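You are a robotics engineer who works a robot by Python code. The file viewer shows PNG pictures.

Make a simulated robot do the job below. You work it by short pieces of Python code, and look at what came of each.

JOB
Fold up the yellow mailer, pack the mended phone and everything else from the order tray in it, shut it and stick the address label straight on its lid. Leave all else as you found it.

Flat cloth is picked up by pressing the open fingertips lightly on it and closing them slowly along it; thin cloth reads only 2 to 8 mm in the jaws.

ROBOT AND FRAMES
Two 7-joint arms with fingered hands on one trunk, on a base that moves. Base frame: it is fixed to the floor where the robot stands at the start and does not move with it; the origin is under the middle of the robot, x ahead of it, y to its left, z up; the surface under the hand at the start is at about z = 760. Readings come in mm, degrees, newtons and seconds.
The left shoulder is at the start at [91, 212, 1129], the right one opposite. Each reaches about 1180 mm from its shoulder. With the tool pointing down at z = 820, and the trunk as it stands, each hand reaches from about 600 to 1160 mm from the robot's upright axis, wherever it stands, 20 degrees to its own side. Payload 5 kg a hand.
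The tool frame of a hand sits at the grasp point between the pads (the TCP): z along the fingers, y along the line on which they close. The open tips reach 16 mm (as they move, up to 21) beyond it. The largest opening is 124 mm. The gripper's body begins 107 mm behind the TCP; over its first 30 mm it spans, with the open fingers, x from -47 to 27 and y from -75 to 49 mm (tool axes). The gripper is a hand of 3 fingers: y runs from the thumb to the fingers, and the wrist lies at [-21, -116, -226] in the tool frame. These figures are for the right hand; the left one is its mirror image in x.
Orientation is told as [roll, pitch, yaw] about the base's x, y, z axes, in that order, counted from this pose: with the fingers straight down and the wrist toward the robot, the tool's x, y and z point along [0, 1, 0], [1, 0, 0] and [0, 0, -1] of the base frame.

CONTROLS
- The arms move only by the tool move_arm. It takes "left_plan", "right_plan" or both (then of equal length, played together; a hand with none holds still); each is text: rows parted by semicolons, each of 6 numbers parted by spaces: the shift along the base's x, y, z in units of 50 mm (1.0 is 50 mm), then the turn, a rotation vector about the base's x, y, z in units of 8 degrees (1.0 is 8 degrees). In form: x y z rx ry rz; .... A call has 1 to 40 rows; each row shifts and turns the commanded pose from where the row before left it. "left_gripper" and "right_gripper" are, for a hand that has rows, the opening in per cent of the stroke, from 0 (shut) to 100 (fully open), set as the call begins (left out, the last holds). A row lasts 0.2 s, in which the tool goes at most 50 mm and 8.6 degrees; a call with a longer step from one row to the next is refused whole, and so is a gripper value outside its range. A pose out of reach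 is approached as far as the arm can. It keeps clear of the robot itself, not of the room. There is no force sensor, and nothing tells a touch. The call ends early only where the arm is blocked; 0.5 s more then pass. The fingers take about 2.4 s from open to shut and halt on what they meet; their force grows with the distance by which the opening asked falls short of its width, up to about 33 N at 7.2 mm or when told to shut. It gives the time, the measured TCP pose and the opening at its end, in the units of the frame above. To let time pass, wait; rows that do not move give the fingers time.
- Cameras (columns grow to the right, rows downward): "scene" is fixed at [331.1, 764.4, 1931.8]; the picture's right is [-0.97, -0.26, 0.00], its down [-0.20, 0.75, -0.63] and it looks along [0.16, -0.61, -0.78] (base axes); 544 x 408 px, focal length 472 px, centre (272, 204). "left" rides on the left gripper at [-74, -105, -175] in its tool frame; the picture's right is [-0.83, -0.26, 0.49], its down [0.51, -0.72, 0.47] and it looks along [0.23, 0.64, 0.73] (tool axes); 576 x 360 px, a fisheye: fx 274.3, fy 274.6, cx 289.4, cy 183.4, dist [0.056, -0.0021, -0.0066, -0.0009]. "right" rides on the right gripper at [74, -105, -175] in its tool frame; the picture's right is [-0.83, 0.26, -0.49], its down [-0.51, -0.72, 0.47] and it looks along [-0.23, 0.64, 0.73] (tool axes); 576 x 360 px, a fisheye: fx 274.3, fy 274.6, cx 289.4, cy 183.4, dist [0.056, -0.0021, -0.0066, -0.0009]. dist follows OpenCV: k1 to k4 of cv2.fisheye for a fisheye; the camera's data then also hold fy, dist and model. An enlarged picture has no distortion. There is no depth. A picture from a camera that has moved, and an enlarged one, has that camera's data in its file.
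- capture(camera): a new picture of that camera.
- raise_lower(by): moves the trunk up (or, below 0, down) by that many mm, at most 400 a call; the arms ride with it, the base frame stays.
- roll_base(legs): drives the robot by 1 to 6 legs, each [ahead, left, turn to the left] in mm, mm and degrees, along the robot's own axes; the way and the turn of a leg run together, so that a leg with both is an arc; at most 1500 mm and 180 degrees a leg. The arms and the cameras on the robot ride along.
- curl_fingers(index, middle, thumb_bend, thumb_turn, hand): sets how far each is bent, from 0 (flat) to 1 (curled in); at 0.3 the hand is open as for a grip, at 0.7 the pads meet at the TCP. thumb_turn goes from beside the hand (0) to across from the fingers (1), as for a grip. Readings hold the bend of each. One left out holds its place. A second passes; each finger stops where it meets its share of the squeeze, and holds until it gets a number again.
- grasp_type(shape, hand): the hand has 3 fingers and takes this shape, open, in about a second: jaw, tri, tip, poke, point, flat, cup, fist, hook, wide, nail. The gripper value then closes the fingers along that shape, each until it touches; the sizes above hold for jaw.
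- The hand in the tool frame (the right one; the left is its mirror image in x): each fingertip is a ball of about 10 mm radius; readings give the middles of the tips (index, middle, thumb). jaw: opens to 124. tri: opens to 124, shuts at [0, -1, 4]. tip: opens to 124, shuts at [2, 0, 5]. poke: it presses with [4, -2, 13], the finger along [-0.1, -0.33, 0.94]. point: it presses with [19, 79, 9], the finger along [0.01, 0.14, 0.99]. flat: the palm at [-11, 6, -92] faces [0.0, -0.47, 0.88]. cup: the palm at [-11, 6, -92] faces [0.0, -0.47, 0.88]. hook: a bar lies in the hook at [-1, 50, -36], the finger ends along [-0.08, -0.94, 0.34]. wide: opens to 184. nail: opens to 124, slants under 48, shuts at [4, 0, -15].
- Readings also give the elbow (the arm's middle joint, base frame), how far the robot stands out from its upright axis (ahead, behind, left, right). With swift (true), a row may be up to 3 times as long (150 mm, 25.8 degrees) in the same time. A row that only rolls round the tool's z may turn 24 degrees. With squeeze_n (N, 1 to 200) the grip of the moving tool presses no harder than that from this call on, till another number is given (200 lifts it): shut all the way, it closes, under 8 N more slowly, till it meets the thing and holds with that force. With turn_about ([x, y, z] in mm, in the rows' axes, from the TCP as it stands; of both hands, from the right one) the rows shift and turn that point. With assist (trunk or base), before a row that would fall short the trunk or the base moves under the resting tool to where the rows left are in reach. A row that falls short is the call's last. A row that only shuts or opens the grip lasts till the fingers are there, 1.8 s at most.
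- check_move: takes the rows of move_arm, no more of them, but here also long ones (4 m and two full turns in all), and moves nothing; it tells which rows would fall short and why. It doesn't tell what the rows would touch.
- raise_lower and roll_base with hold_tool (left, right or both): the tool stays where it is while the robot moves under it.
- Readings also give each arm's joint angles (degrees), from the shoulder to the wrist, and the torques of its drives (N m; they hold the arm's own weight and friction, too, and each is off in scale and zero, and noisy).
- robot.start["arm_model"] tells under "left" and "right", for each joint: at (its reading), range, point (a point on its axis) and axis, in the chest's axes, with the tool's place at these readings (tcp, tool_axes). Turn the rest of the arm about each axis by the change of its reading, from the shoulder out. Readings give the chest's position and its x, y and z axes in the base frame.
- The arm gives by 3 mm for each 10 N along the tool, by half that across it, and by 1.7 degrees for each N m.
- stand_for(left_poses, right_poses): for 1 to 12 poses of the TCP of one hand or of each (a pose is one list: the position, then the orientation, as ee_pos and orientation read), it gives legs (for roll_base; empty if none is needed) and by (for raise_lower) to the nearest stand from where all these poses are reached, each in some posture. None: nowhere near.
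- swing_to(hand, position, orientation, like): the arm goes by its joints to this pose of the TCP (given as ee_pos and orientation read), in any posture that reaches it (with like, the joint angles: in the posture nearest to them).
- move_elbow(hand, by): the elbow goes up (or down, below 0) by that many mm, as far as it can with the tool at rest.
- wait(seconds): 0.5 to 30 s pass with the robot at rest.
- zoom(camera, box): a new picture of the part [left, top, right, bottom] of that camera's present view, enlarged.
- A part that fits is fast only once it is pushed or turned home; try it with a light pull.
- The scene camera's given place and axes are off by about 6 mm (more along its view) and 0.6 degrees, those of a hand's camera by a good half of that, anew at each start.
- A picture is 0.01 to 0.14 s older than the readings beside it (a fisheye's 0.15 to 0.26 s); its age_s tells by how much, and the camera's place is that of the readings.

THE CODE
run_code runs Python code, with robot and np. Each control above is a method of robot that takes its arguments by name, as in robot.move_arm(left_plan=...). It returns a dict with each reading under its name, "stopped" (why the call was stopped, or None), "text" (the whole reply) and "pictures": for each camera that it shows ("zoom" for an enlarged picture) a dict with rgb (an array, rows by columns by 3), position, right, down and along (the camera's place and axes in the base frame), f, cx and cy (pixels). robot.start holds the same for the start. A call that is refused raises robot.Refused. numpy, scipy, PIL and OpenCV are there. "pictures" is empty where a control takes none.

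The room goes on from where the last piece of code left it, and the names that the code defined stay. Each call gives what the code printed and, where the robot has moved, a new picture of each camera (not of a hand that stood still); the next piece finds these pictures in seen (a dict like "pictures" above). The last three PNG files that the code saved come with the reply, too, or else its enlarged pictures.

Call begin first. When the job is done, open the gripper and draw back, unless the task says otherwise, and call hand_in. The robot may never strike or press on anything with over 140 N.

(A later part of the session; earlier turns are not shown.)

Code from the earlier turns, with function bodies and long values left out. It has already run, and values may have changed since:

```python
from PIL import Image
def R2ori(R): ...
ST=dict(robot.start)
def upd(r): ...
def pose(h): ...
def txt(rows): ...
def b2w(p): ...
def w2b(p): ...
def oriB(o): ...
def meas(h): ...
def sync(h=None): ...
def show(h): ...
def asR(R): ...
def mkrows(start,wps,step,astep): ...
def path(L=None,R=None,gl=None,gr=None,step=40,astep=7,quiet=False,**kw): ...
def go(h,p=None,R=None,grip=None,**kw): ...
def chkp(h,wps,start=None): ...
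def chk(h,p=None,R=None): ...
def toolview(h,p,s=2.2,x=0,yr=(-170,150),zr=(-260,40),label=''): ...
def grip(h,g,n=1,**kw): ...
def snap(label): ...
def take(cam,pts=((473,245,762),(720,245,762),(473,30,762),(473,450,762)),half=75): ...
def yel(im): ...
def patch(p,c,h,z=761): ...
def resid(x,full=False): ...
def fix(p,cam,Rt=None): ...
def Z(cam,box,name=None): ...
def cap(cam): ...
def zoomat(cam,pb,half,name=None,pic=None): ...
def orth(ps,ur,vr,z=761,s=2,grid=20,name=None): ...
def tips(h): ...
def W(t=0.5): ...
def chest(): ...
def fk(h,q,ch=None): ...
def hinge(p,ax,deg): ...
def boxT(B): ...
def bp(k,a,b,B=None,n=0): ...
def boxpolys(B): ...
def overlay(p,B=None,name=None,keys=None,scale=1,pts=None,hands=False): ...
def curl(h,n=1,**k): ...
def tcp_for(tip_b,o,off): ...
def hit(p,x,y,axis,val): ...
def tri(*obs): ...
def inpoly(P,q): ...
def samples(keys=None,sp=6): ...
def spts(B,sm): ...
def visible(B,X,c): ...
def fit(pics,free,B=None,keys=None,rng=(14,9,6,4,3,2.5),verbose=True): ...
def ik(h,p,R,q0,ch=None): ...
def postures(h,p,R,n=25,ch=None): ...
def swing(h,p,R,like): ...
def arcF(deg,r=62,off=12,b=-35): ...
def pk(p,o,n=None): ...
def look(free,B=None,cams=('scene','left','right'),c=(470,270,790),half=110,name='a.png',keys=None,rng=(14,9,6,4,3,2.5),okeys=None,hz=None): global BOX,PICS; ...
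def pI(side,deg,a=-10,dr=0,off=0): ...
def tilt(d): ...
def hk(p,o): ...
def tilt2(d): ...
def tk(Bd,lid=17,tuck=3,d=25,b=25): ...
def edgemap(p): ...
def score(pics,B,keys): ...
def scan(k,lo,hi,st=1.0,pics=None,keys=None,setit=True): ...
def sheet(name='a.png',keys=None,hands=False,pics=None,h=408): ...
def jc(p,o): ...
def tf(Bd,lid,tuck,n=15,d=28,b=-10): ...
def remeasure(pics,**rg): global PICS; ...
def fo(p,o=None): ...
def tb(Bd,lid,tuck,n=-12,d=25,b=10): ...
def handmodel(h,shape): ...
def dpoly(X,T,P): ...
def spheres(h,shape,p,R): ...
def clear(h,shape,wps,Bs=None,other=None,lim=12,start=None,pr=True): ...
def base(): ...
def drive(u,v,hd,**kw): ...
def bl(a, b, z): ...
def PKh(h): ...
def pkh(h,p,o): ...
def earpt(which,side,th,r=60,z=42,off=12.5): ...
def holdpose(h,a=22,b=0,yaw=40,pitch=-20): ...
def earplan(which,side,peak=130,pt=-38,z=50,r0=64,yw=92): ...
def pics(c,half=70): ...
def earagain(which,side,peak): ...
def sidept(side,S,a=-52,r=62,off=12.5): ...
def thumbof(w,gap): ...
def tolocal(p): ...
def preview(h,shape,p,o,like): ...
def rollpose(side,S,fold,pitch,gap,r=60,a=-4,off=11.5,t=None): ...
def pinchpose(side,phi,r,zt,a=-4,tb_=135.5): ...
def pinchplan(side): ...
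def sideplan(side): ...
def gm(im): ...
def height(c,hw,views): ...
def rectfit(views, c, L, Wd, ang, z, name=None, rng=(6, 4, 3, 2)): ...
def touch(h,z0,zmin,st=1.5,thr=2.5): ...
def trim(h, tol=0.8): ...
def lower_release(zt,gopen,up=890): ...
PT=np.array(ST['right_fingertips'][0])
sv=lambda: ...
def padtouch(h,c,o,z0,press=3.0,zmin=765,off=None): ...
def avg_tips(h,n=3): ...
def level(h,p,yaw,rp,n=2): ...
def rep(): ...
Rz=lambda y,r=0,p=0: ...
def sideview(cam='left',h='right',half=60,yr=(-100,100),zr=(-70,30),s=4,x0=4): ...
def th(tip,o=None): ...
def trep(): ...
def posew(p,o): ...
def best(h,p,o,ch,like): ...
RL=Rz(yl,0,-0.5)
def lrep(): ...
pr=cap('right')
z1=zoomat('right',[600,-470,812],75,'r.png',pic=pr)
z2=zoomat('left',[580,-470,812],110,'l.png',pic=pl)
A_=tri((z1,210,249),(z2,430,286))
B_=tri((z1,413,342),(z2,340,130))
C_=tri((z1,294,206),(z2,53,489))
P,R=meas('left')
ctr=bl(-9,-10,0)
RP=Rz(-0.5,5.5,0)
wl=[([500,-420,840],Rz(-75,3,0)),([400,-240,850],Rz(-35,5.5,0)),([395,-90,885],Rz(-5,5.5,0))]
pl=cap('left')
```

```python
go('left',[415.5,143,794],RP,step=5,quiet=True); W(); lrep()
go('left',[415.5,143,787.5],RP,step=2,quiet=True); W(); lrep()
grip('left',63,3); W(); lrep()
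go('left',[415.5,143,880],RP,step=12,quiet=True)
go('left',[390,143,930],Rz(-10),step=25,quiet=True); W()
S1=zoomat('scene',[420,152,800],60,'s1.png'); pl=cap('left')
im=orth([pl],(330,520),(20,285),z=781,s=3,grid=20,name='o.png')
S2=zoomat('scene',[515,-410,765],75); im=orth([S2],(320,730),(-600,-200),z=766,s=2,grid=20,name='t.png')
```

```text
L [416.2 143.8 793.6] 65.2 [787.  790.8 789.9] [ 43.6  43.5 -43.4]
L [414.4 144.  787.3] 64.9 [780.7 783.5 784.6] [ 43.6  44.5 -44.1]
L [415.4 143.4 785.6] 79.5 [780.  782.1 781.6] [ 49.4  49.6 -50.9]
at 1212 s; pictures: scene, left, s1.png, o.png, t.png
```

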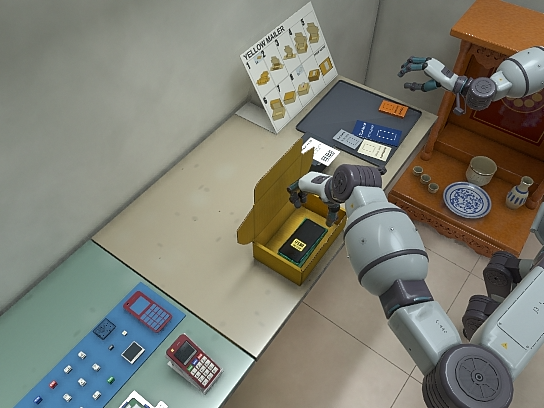

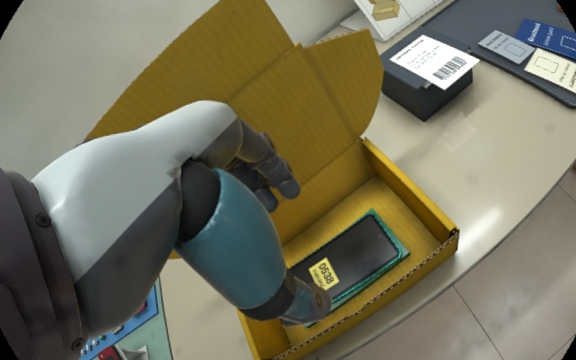

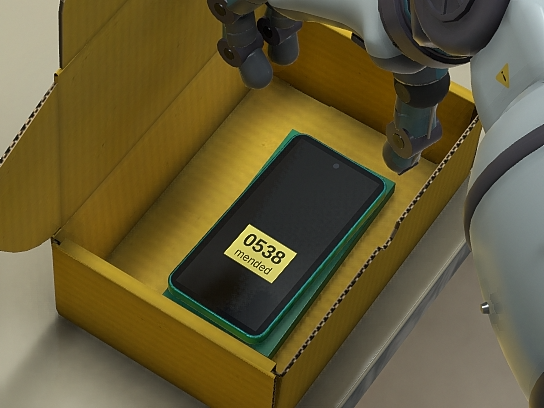

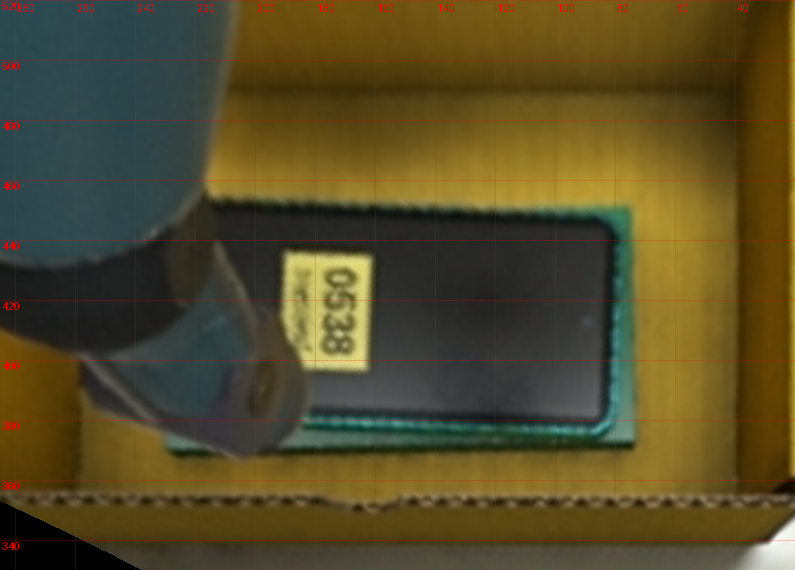

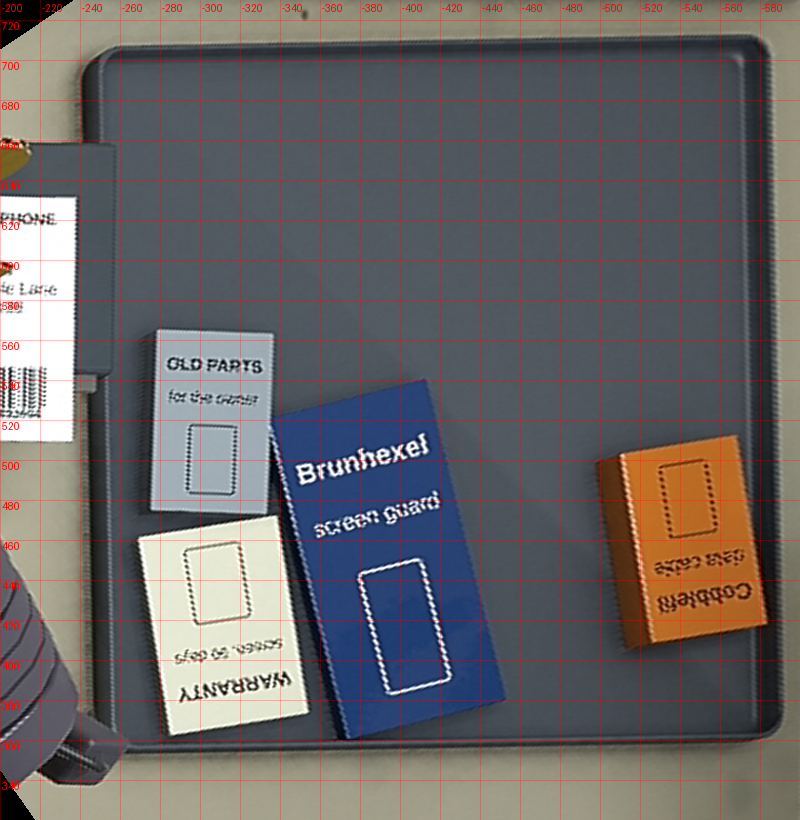

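```python
go('left',[370,200,960],Rz(-10),step=30,quiet=True)
wps=[([400,-480,860],[0,0,0]),([398,-470,800],[0,0,0])]
print(chkp('right',wps)); path(R=wps,gr=0,step=25,squeeze_n=5); W(1); trim('right'); print(tips('right'))
go('right',[398,-470,782],[0,0,0],step=4); W(); print(tips('right'))
go('right',[372,-470,782],[0,0,0],step=3,quiet=True); W(); show('right')
S2=zoomat('scene',[515,-410,765],75); im=orth([S2],(320,730),(-600,-200),z=766,s=2,grid=20,name='t.png')
```

```text
every row is in reach
right uvz [ 398.5 -472.7  802.2] ori [-0.1 -0.1 -0.1] err [ 0.5 -2.7  2.2] gap 0.0 q [103.  66. -81. 128.  44. -72.  68.] elb [  42. -866. 1052.]
[[ 404.9 -462.2  795.9]
 [ 403.2 -486.6  797. ]
 [ 391.5 -471.2  798. ]]
right uvz [ 397.8 -470.9  782.8] ori [-0.1 -0.1 -0.1] err [-0.2 -0.9  0.8] gap 0.0 q [101.  66. -81. 128.  41. -71.  69.] elb [  44. -863. 1045.]
[[ 405.1 -461.7  778.3]
 [ 403.3 -486.1  779.4]
 [ 391.7 -470.7  780.4]]
right uvz [ 371.5 -469.5  784.5] ori [-0.1 -0.1 -0.1] err [-0.5  0.5  2.5] gap 0.0 q [101.  68. -82. 131.  40. -71.  71.] elb [  30. -869. 1050.]
at 1223 s; pictures: scene, right, left, t.png
```

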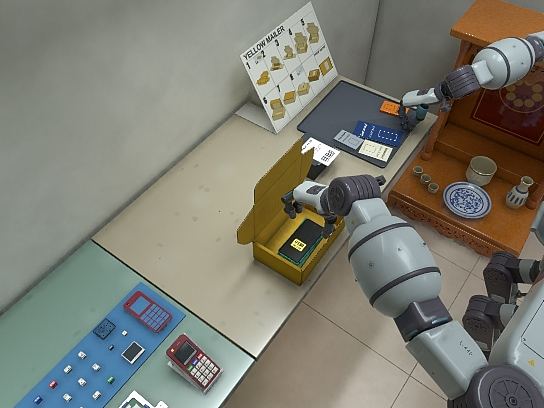

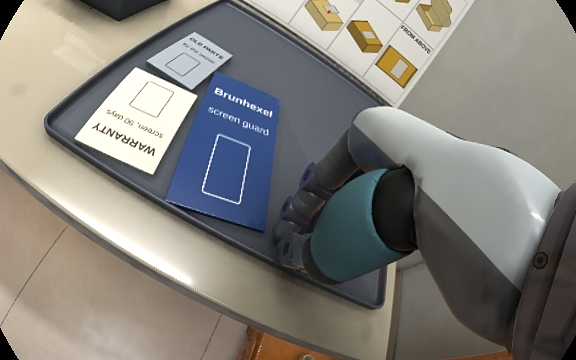

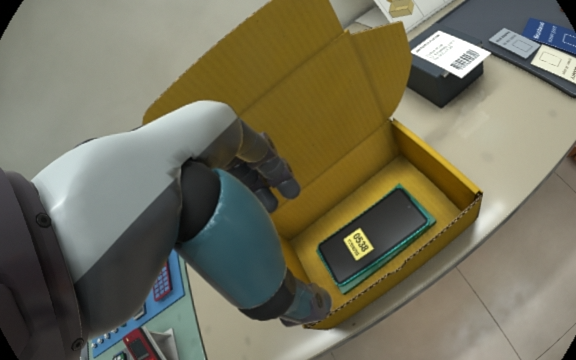

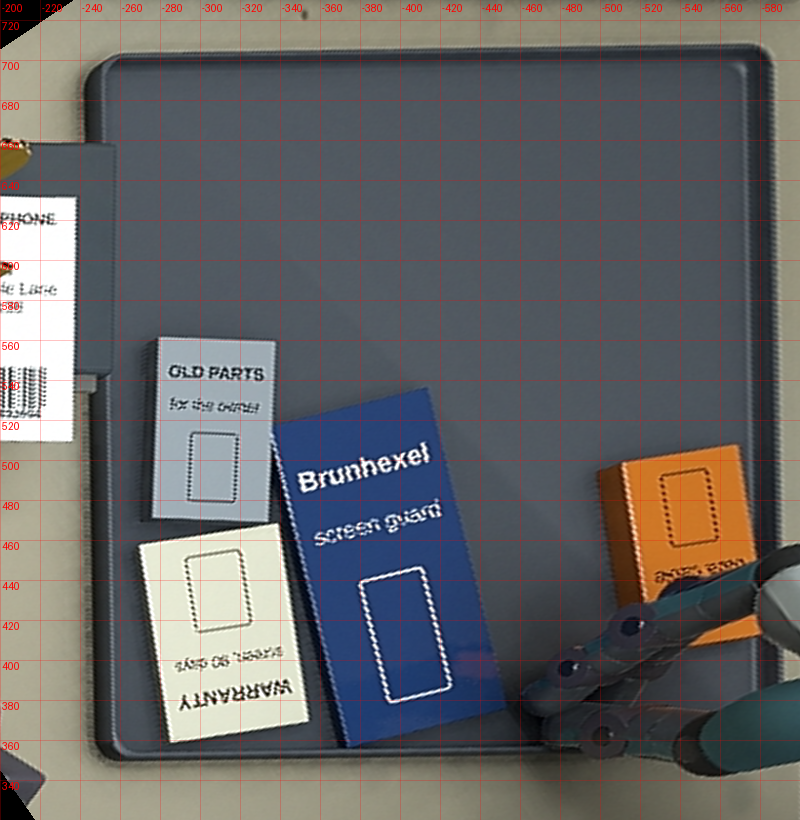

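```python
go('right',[373,-470,778.5],[0,0,0],step=2,quiet=True)
go('right',[349,-470,778.5],[0,0,0],step=3,quiet=True); W(); show('right')
go('right',[353,-470,800],[0,0,0],step=6,quiet=True); go('right',[380,-480,860],[0,0,0],step=20,quiet=True)
S2=zoomat('scene',[515,-410,765],75); im=orth([S2],(320,730),(-600,-200),z=768,s=2,grid=20,name='t.png')
```

```text
right uvz [ 347.8 -471.8  780. ] ori [-0.  -0.1 -0.1] err [-1.2 -1.8  1.5] gap 0.0 q [ 99.  69. -82. 134.  38. -72.  72.] elb [  15. -876. 1051.]
at 1229 s; pictures: scene, right, t.png
```

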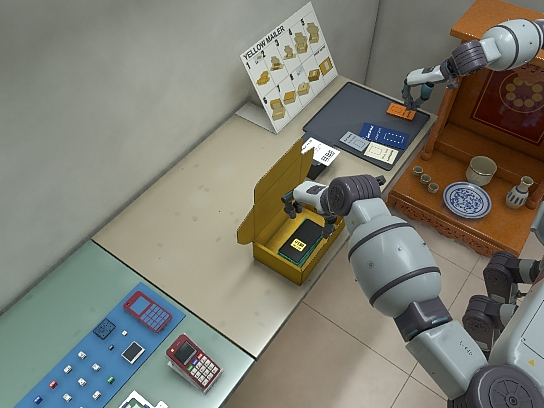

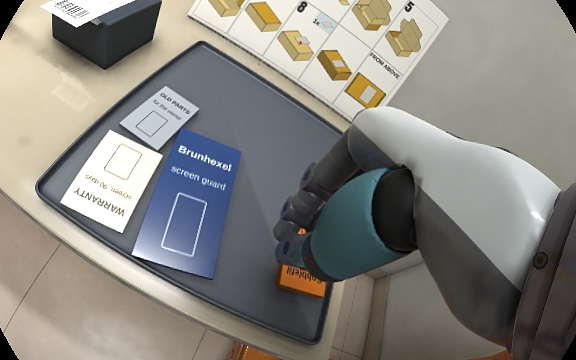

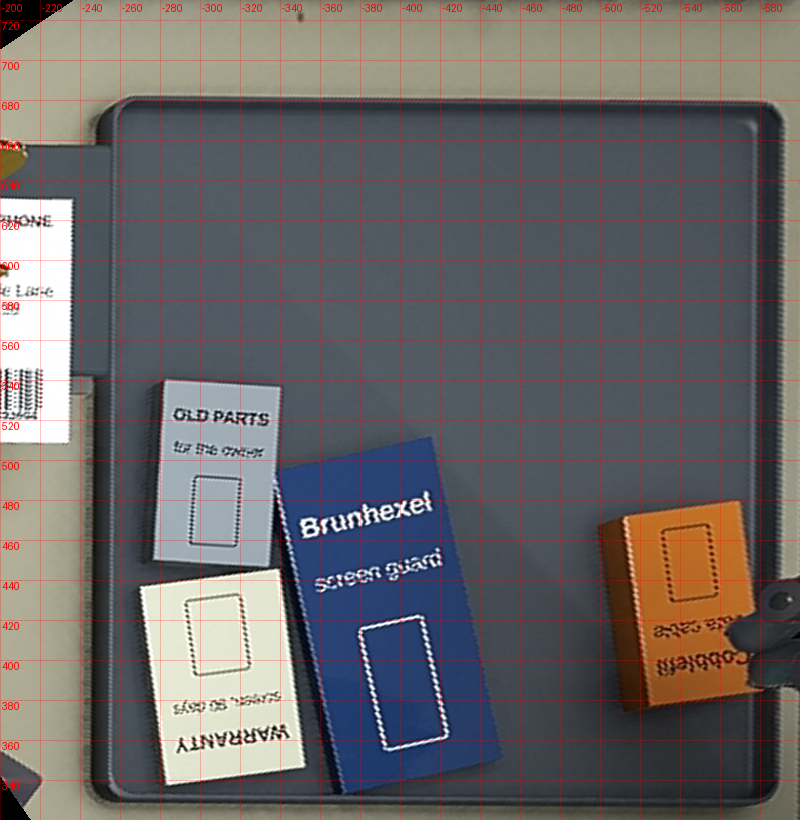

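```python
x,im=rectfit([S2,cap('right')],(493,-309),91,58.5,-3,767); print(x); c=x[:2]
go('right',[420,-400,880],[0,-10,0],step=30,quiet=True)
upd(robot.grasp_type(shape='point',hand='right')); o=[0,-18,0]
def pp(a,b,z,y=0): return (tcp_for([a,b,z],[0,-18,y],PT),[0,-18,y])
wps=[pp(c[0],c[1],850),pp(c[0],c[1],790),pp(c[0],c[1],775),pp(590,-312,775),pp(612,-350,775)]
print(chkp('right',wps))
path(R=wps[:2],step=20,quiet=True); trim('right'); path(R=wps[2:3],step=3); W(); print(tips('right')[0])
path(R=wps[3:],step=6); W(); print(tips('right')[0])
path(R=[pp(612,-350,800),pp(560,-480,880)],step=15,quiet=True)
S2=zoomat('scene',[515,-410,765],75); im=orth([S2],(320,730),(-600,-200),z=767,s=2,grid=20,name='t.png')
```

```text
[ 493.9 -309.5   90.5   58.2   -3.6]
every row is in reach
right uvz [ 420.8 -328.5  754.1] ori [ -0.3 -18.3  -0.3] err [-0.2 -0.1  3. ] gap 0.0 q [ 96.  49. -88. 129.   9. -81.  87.] elb [ 134. -775.  969.]
[ 495.  -309.8  777.7]
right uvz [ 539.8 -368.4  752.8] ori [ -0.2 -18.4  -0.3] err [0.6 0.5 1.7] gap 119.0 q [100.  48. -86. 113.  15. -67.  81.] elb [ 145. -771.  992.]
[ 612.7 -350.9  777.5]
at 1249 s; pictures: scene, right, t.png
```

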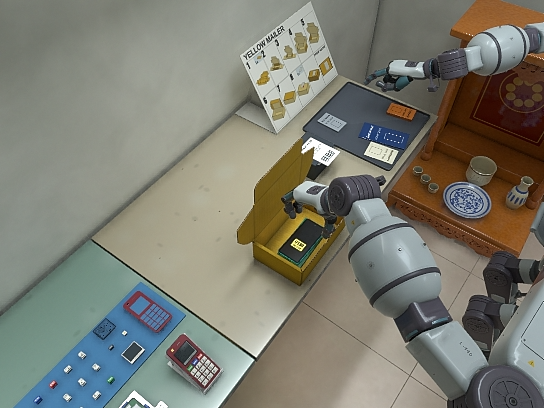

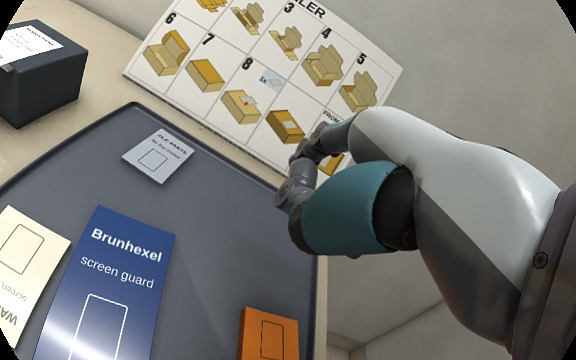

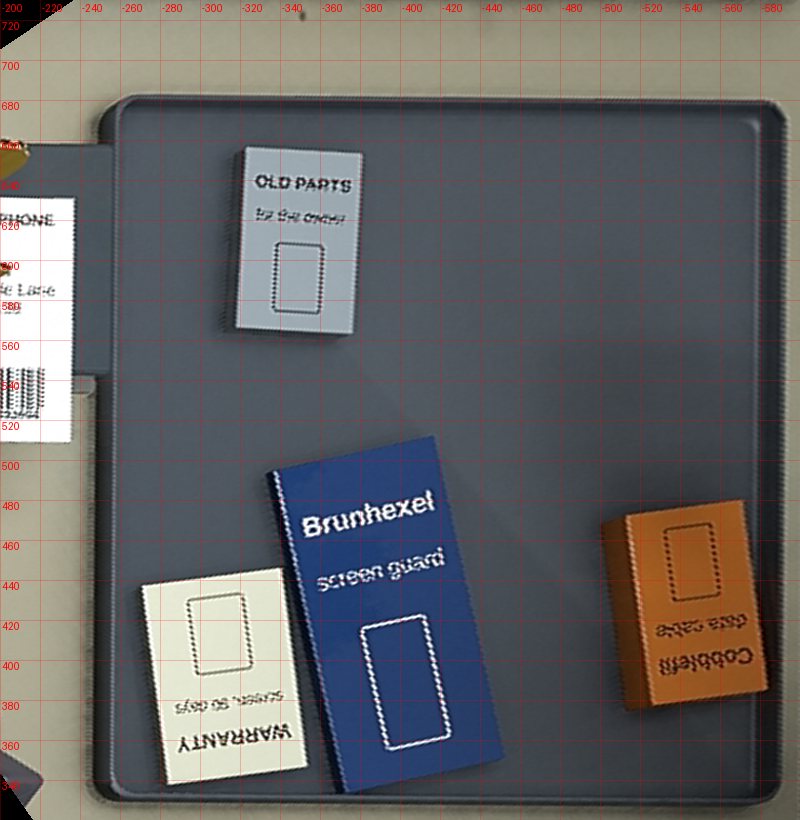

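```python
x,im=rectfit([S2,cap('right')],(610,-349.5),91,58.5,-3,767); print(x); pc=x[:2]; yl=x[4]-90
upd(robot.grasp_type(shape='jaw',hand='right'))
path(R=[th([450,-440,850])],gr=22,step=25,quiet=True)
wl=[([380,-50,960],Rz(-30)),([500,-300,920],Rz(-80)),([pc[0],pc[1],860],Rz(yl))]
print(chkp('left',wl)); clear('left',63,wl,other=(22,),lim=50)
path(L=wl,step=35,quiet=True)
upd(robot.grasp_type(shape='nail',hand='left')); grip('left',48,4); W(); print(ST['left_fingertips'],ST['left_finger_gap'])
def level2(h,mid,yaw,pit=0,n=2):
    # put the middle between index and thumb tips at mid, both tips level
    for i in range(n+1):
        F=[]
        for k in range(2): W(); F.append(ST[h+'_fingertips'])
        F=np.mean(F,0); off=(F[0]+F[2])/2; R=Rz(yaw,0,pit)
        go(h,tcp_for(mid,R,off),R,step=10,quiet=True); trim(h)
        T=avg_tips(h,2); d=T[0,2]-T[2,2]; print('tips',T[0],T[2],'pit',round(pit,1))
        if abs(d)<0.5 or i==n: break
        pit+=np.degrees(d/np.linalg.norm(T[0]-T[2]))
    return R,off
RL,off=level2('left',[pc[0],pc[1],790],yl,-1.5)
pr=cap('right'); zoomat('right',[pc[0],pc[1],780],60,'r.png',pic=pr)
```

```text
[ 608.6 -349.4   88.3   58.2   -3.1]
every row is in reach
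clear left {'tuck': (47.8, 'm1', 0), 'lid': (48.9, 'm1', 0)}
[[-1.7, 38.5, -5.7], [13.8, -3.1, -57.6], [-0.7, -40.3, -6.0]] 59.0
tips [ 605.8 -385.9  791.7] [ 611.2 -307.3  789.7] pit -1.5
tips [ 605.1 -388.3  790.2] [ 610.5 -309.7  790.1] pit -0.0
at 1270 s; pictures: scene, right, left, r.png
```

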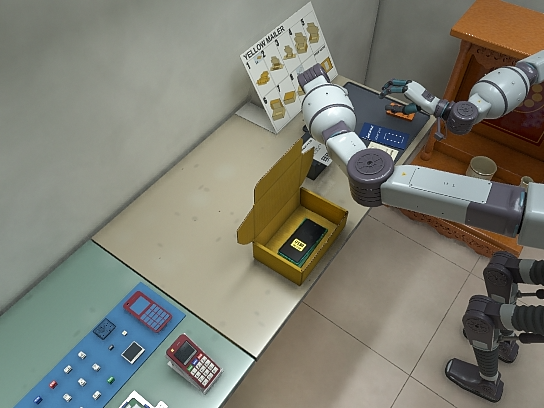

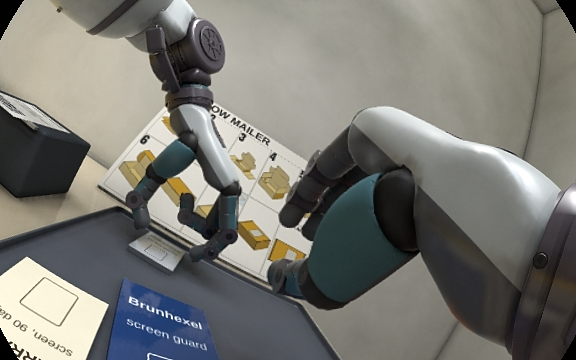

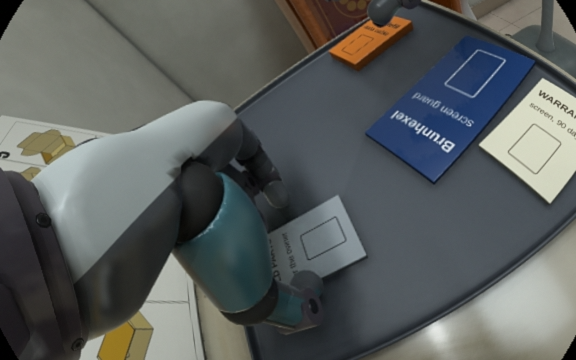

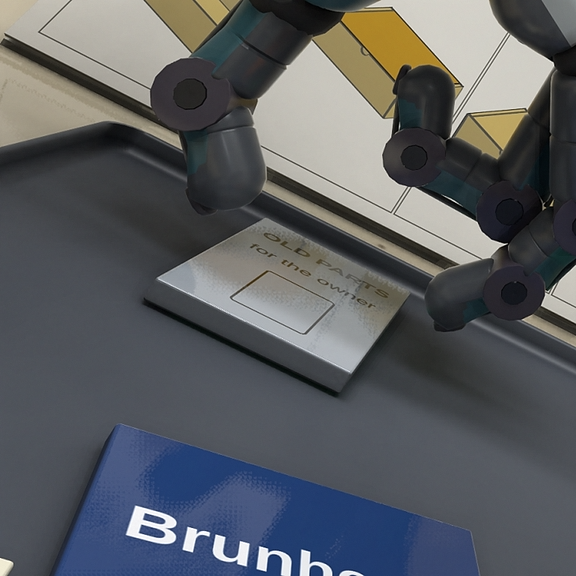

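```python
pc=np.array([609.7,-349.4])
go('left',tcp_for([pc[0],pc[1],779],RL,off),RL,step=4,quiet=True); trim('left')
go('left',tcp_for([pc[0],pc[1],773],RL,off),RL,step=2,quiet=True); W(); lrep()
z0=zoomat('right',[pc[0],pc[1],780],55,pic=pr)
grip('left',0,3,squeeze_n=5); W(); lrep(); print(ST['left_fingertips'])
z1=zoomat('right',[pc[0],pc[1],780],55,pic=pr)
go('left',tcp_for([pc[0],pc[1],785],RL,off),RL,step=8,quiet=True); W(); lrep(); print(ST['left_fingertips'])
z2=zoomat('right',[pc[0],pc[1],780],55,pic=pr)
Image.fromarray(np.hstack([z0['rgb'],z1['rgb'],z2['rgb']])).save('o.png')
```

```text
L [ 611.7 -350.   770.5] 59.4 [776.3 828.1 777.3] [ 38.5  -3.1 -40.1]
L [ 611.4 -350.2  768.7] 20.8 [782.4 826.3 784.3] [ 17.4  -3.1 -23.9]
[[-4.8, 17.4, -13.6], [13.8, -3.1, -57.6], [-2.9, -23.9, -15.7]]
L [ 612.  -350.9  779.6] 0.2 [793.5 841.3 796.6] [ 5.8 -4.7 -9.6]
[[-7.0, 5.8, -13.9], [12.7, -4.7, -61.7], [-2.9, -9.6, -17.0]]
at 1278 s; pictures: scene, left, o.png
```

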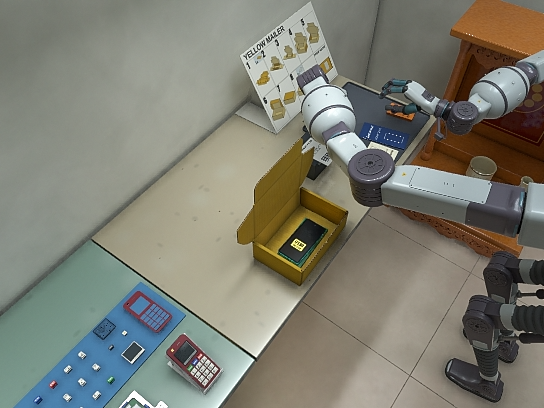

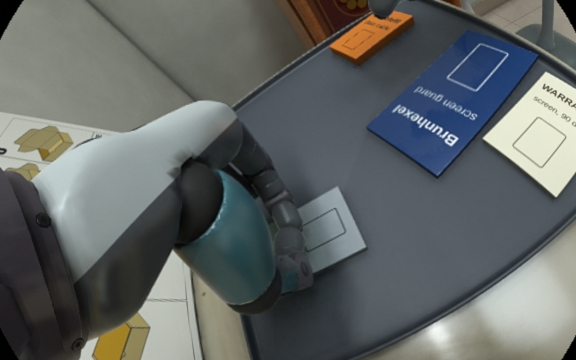

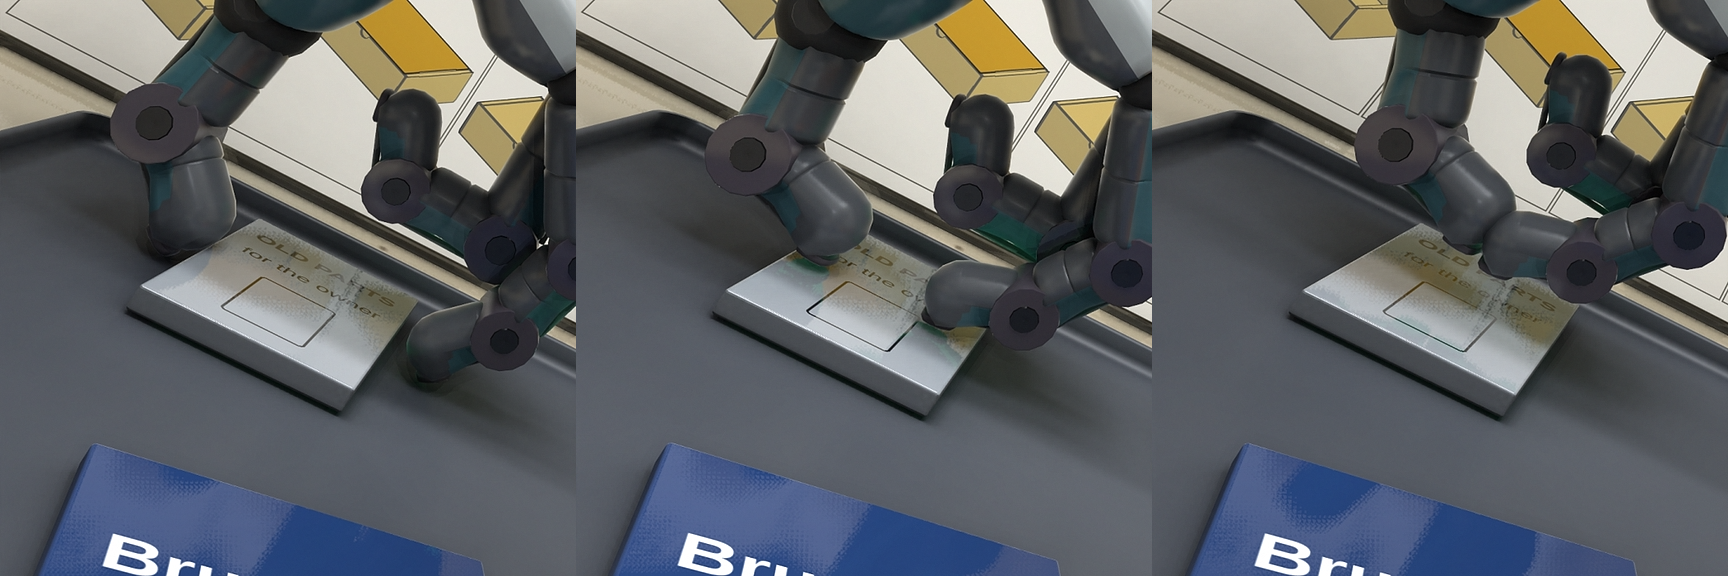

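```python
grip('left',47,4); W(); print(ST['left_fingertips'])
pl=cap('left'); x,im=rectfit([pl,cap('right')],pc+np.array([0,-1.5]),90.5,58.2,-3,767,rng=(3,2)); print(x)
pc[1]=x[1]
P0=tcp_for([pc[0],pc[1],779],RL,off)
go('left',[P0[0],P0[1],774],RL,step=4,quiet=True); trim('left')
go('left',[P0[0],P0[1],765],RL,step=2,quiet=True); W(); lrep(); print(ST['left_fingertips'])
z0=zoomat('right',[pc[0],pc[1],780],55,pic=pr)
go('left',[P0[0],P0[1],761],RL,step=2,grip=40,squeeze_n=6,quiet=True); W(1); lrep(); print(ST['left_fingertips'])
z1=zoomat('right',[pc[0],pc[1],780],55,pic=pr)
Image.fromarray(np.hstack([z0['rgb'],z1['rgb']])).save('o.png')
```

```text
[[-1.0, 38.9, -5.6], [12.9, -4.3, -57.5], [-1.3, -40.9, -7.7]]
[ 612.9 -350.1   93.1   58.6   -3.5]
L [ 611.  -351.   768.3] 58.3 [774.3 825.8 776.3] [ 37.5  -4.3 -40.5]
[[-1.6, 37.5, -5.9], [12.9, -4.3, -57.5], [-1.6, -40.5, -8.1]]
L [ 610.9 -351.5  764.6] 53.1 [775.  831.9 776.5] [ 34.3  -3.7 -36.6]
[[-2.0, 34.3, -10.2], [13.4, -3.7, -67.3], [-2.2, -36.6, -12.2]]
at 1286 s; pictures: scene, left, o.png
```

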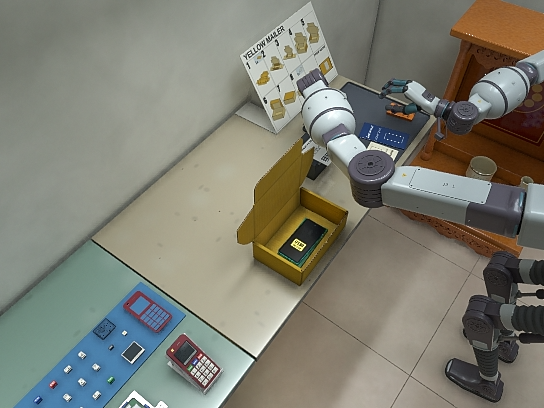

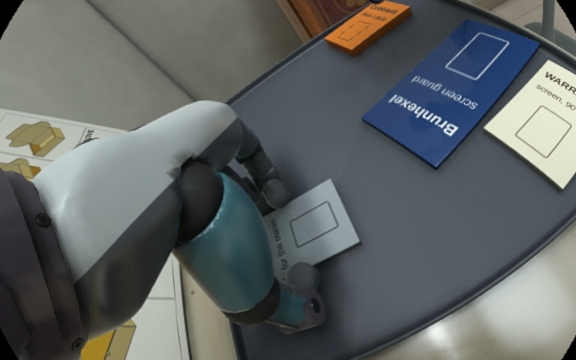

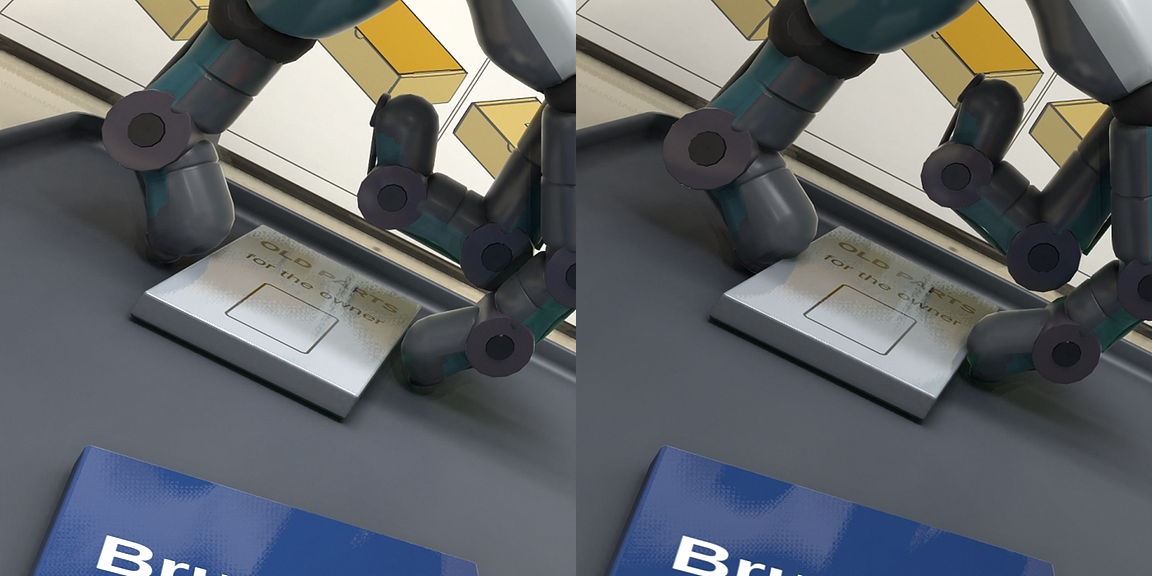

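```python
go('left',[P0[0],P0[1],775],RL,step=8,quiet=True); lrep(); W(1); lrep(); print(ST['left_fingertips'])
z2=zoomat('right',[pc[0],pc[1],780],55,pic=pr)
Image.fromarray(z2['rgb']).save('o.png')
```

```text
L [ 609.3 -351.   775. ] 52.6 [786.1 843.3 787.8] [ 33.5  -2.9 -34.8]
L [ 609.6 -351.1  774.9] 52.1 [786.  845.9 788.3] [ 34.  -3. -35.]
[[-3.0, 34.0, -11.0], [13.2, -3.0, -71.0], [-3.2, -35.0, -13.5]]
at 1288 s; pictures: scene, left, o.png
```

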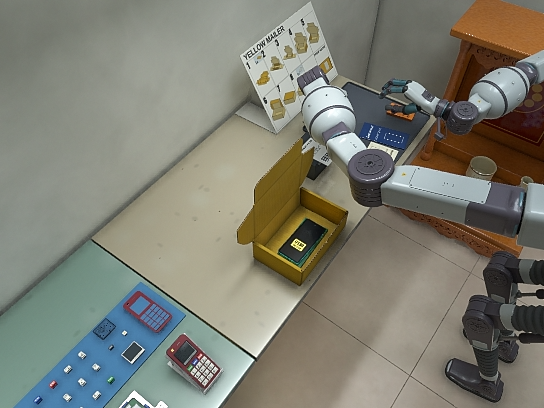

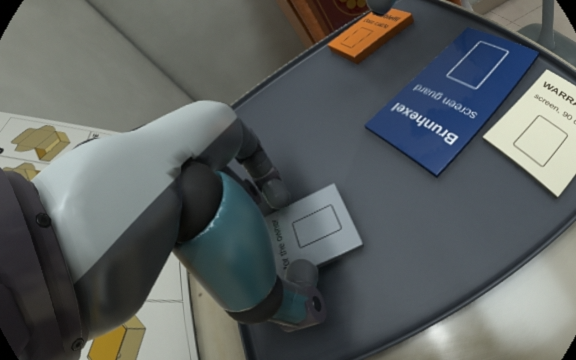

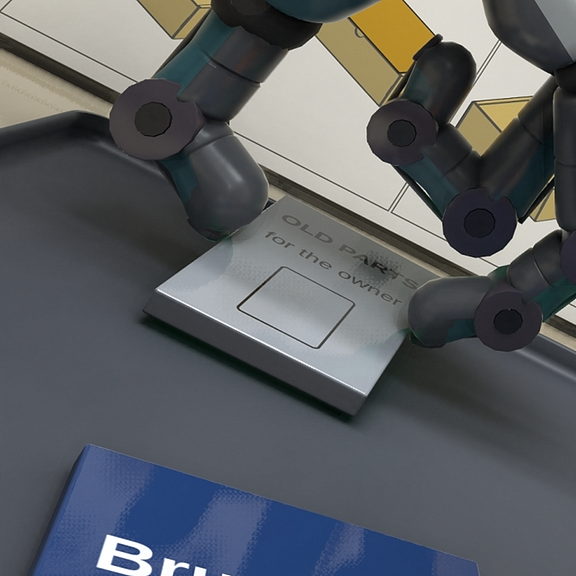

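```python
go('left',[P0[0],P0[1],787],RL,step=6,quiet=True); lrep(); W(1); lrep(); print(ST['left_fingertips'])
z2=zoomat('right',[pc[0],pc[1],785],55,pic=pr); W(2); lrep(); z3=zoomat('right',[pc[0],pc[1],785],55,pic=pr)
Image.fromarray(np.hstack([z2['rgb'],z3['rgb']])).save('o.png')
```

```text
L [ 611.3 -351.4  788.3] 52.1 [799.4 859.3 801.7] [ 34.  -3. -35.]
L [ 611.2 -351.3  787.8] 52.1 [798.9 858.8 801.2] [ 34.  -3. -35.]
[[-3.0, 34.0, -11.0], [13.2, -3.0, -71.0], [-3.2, -35.0, -13.5]]
L [ 611.2 -351.3  787.8] 52.1 [798.9 858.8 801.2] [ 34.  -3. -35.]
at 1291 s; pictures: scene, left, o.png
```

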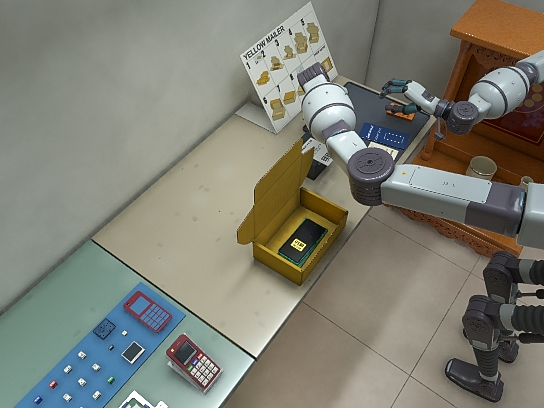

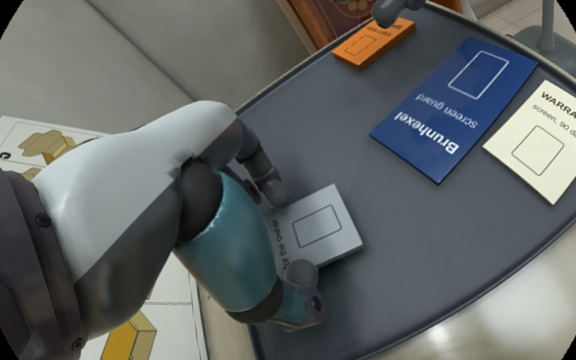

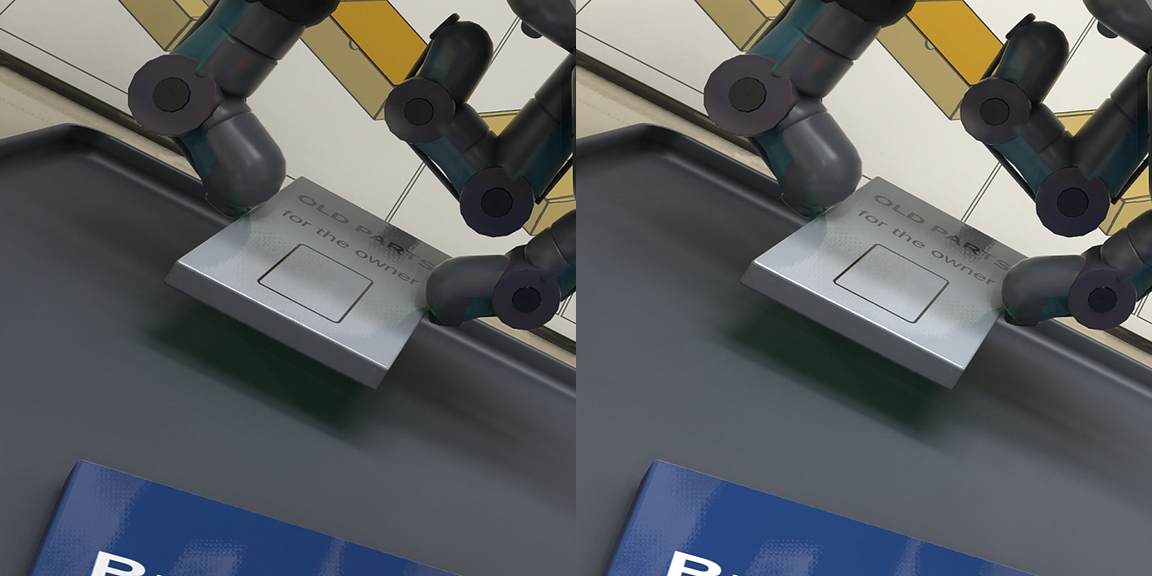

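```python
path(R=[th([430,-560,880])],step=30,quiet=True)
wl=[([560,-360,795],Rz(-85,-5)),([430,-330,798],Rz(-45,-8)),([400,-230,798],Rz(-15,-8)),([395,-90,800],Rz(-5,-8))]
print(chkp('left',wl)); clear('left',50,wl,other=(22,),lim=25)
path(L=wl[:2],step=12,astep=3,quiet=True); lrep()
pr=cap('right'); z2=zoomat('scene',[430,-330,800],45,'s1.png')
```

```text
every row is in reach
clear left {'table': (13.1, 'mtip', 0), 'tray': (-11.0, 'm2', 0), 'label': (6.0, 'm1', 3)}
L [ 430.1 -329.1  798.8] 51.8 [810.2 867.2 811.8] [ 34.   -3.  -34.5]
at 1297 s; pictures: scene, right, left, s1.png
```

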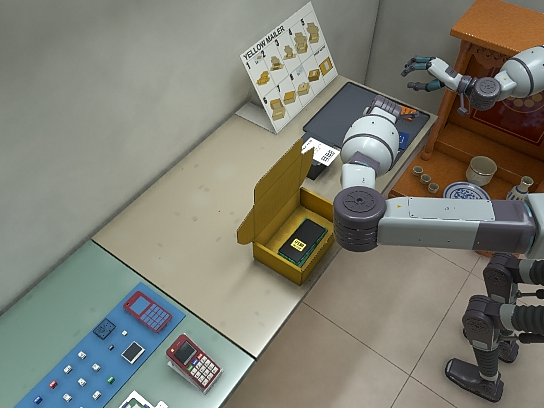

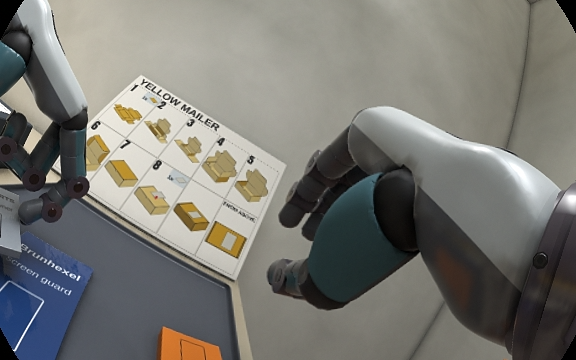

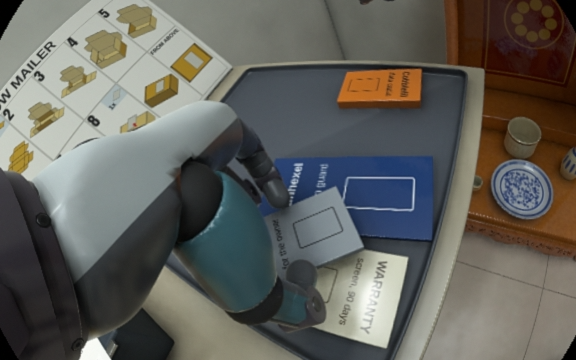

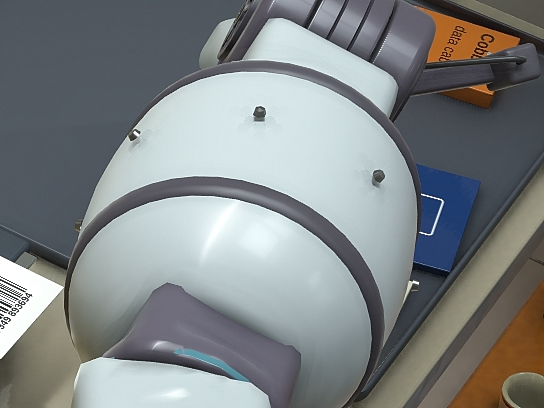

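```python
RP=Rz(-0.5,-8,0)
wl=[([385,-240,803],Rz(-15,-8)),([378,-80,815],Rz(-3,-8)),([385,-35,868],RP),([400,110,868],RP),([414,156,850],RP),([415,156,805],RP)]
print(chkp('left',wl)); clear('left',50,wl,other=(22,),lim=25)
path(L=wl,step=13,astep=3,quiet=True); trim('left'); lrep()
S1=zoomat('scene',[420,152,800],45,'s1.png'); pl=cap('left'); z2=zoomat('left',[415,150,800],90,'l.png',pic=pl)
```

```text
every row is in reach
clear left {'table': (21.3, 'mtip', 0), 'tray': (-8.7, 'mtip', 0), 'label': (23.2, 'm1', 1), 'SR': (9.2, 'mtip', 3), 'tR': (9.2, 'mtip', 3), 'IR': (9.2, 'mtip', 3), 'eBR': (20.2, 'mtip', 3), 'F': (13.8, 't2', 5), 'eFR': (15.5, 'ttip', 3), 'lid': (19.0, 'm1', 5), 'B': (19.4, 'm1', 5)}
L [413.9 156.8 805.6] 51.8 [817.  874.1 818.6] [ 34.   -3.  -34.5]
at 1309 s; pictures: scene, left, s1.png, l.png
```

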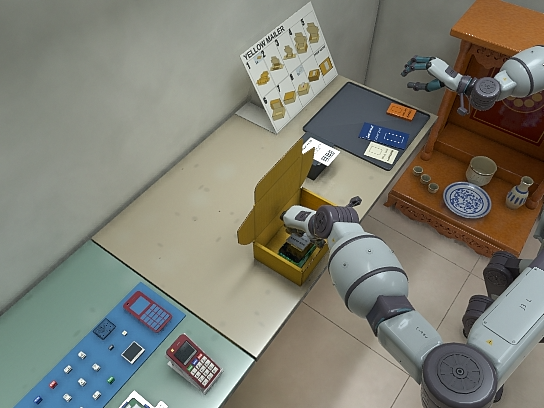

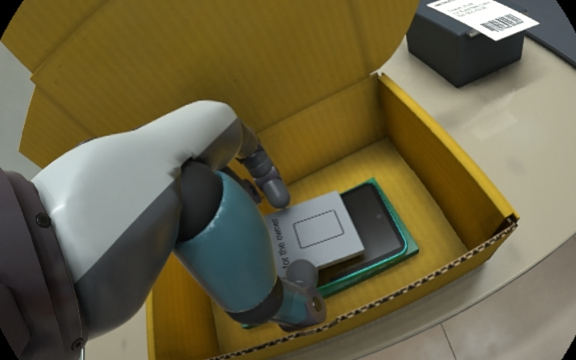

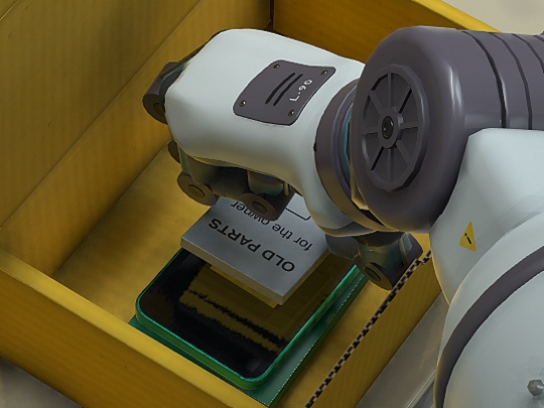

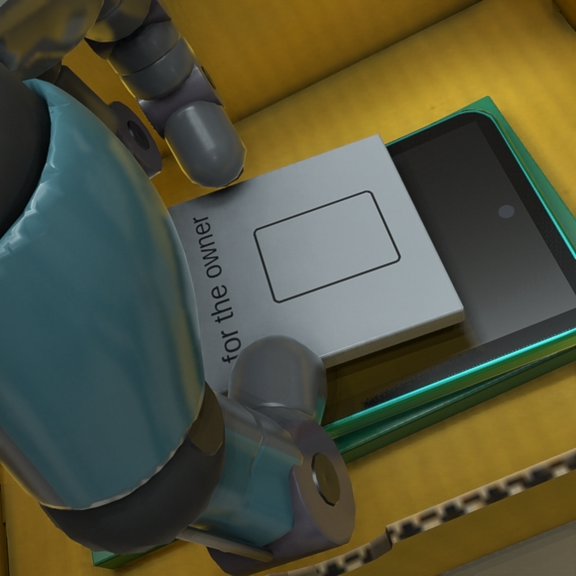

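```python
go('left',[421,156,795],RP,step=4,quiet=True); go('left',[421,156,787.5],RP,step=2,quiet=True); W(); lrep()
go('left',[421,156,790],RP,step=1,grip=46,quiet=True); W(); lrep()
go('left',[421,156,870],RP,step=10,quiet=True)
go('left',[370,200,960],Rz(-10),step=30,quiet=True); W()
S1=zoomat('scene',[420,152,800],60,'s1.png'); pl=cap('left')
im=orth([pl],(330,520),(20,285),z=787,s=3,grid=20,name='o.png')
```

```text
L [421.3 156.4 786.5] 51.8 [797.9 854.9 799.5] [ 34.   -3.  -34.5]
L [421.2 159.8 790.5] 56.3 [799.1 845.8 799.8] [ 37.7  -4.1 -39.4]
at 1318 s; pictures: scene, left, s1.png, o.png
```

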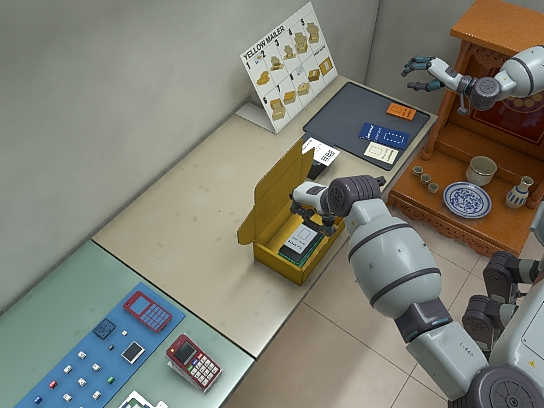

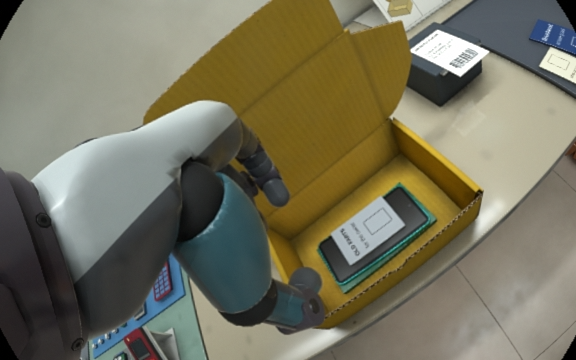

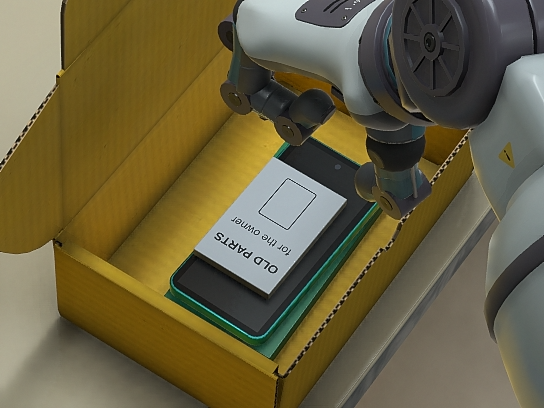

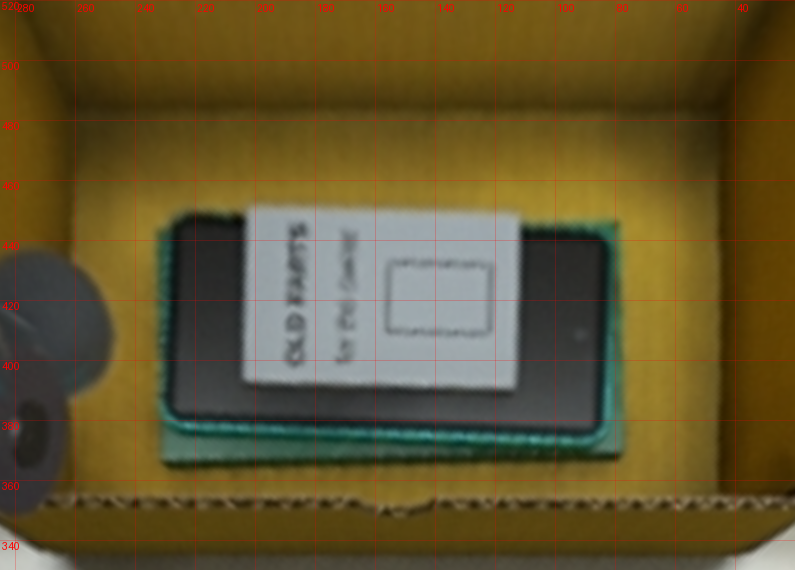

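```python
S2=zoomat('scene',[515,-410,765],75)
xg,im=rectfit([S2],(424,-393),166,82,12.5,765); xw,im2=rectfit([S2],(392,-312),101,71,7,763.5); print(xg,xw)
go('right',[430,-450,880],[0,-15,0],step=30,astep=5,quiet=True)
upd(robot.grasp_type(shape='point',hand='right'))
c=xg[:2]
wps=[pp(c[0],c[1],850,12),pp(c[0],c[1],788,12),pp(c[0],c[1],773,12),pp(500,-420,773,5),pp(580,-455,773,-2)]
print(chkp('right',wps))
path(R=wps[:2],step=20,quiet=True); trim('right'); path(R=wps[2:3],step=3,quiet=True); W(); print(tips('right')[0])
path(R=wps[3:],step=6,quiet=True); W(); print(tips('right')[0])
path(R=[pp(580,-455,800,-2)],step=8,quiet=True)
c=xw[:2]
wps=[pp(c[0],c[1],830,7),pp(c[0],c[1],787,7),pp(c[0],c[1],771.5,7),pp(440,-325,771.5,4),pp(500,-340,771.5,0)]
print(chkp('right',wps))
path(R=wps[:2],step=20,quiet=True); trim('right'); path(R=wps[2:3],step=3,quiet=True); W(); print(tips('right')[0])
path(R=wps[3:],step=6,quiet=True); W(); print(tips('right')[0])
path(R=[pp(500,-340,800),pp(500,-520,880)],step=15,quiet=True)
S2=zoomat('scene',[515,-410,765],75); im=orth([S2],(320,730),(-600,-200),z=765,s=2,grid=20,name='t.png')
```

```text
[ 423.6 -396.9  165.4   82.1   12.5] [ 392.9 -316.   100.6   70.5    7.4]
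every row is in reach
[ 425.4 -394.8  777. ]
[ 579.9 -455.1  777.1]
right hand would fall short: row 6 (row 6: joint 4 at its end (1 is at the shoulder); short by 3.0 mm and 0.0 degrees; another posture of the arm reaches the last pose; with assist the robot looks for a place from which the rows are in reach)
clock: 1336.6
right hand out of reach, approached as far as the arm can: row 12 (row 12: joint 4 at its end (1 is at the shoulder); short by 5.0 mm and 0.0 degrees)
right joints allow a turn about the tool's z of: [40.0, -290.0]
wanted right [ 322.9 -343.7  763.1]
[ 392.2 -315.1  774. ]
[ 498.1 -337.2  773.9]
at 1351 s; pictures: scene, right, t.png
```

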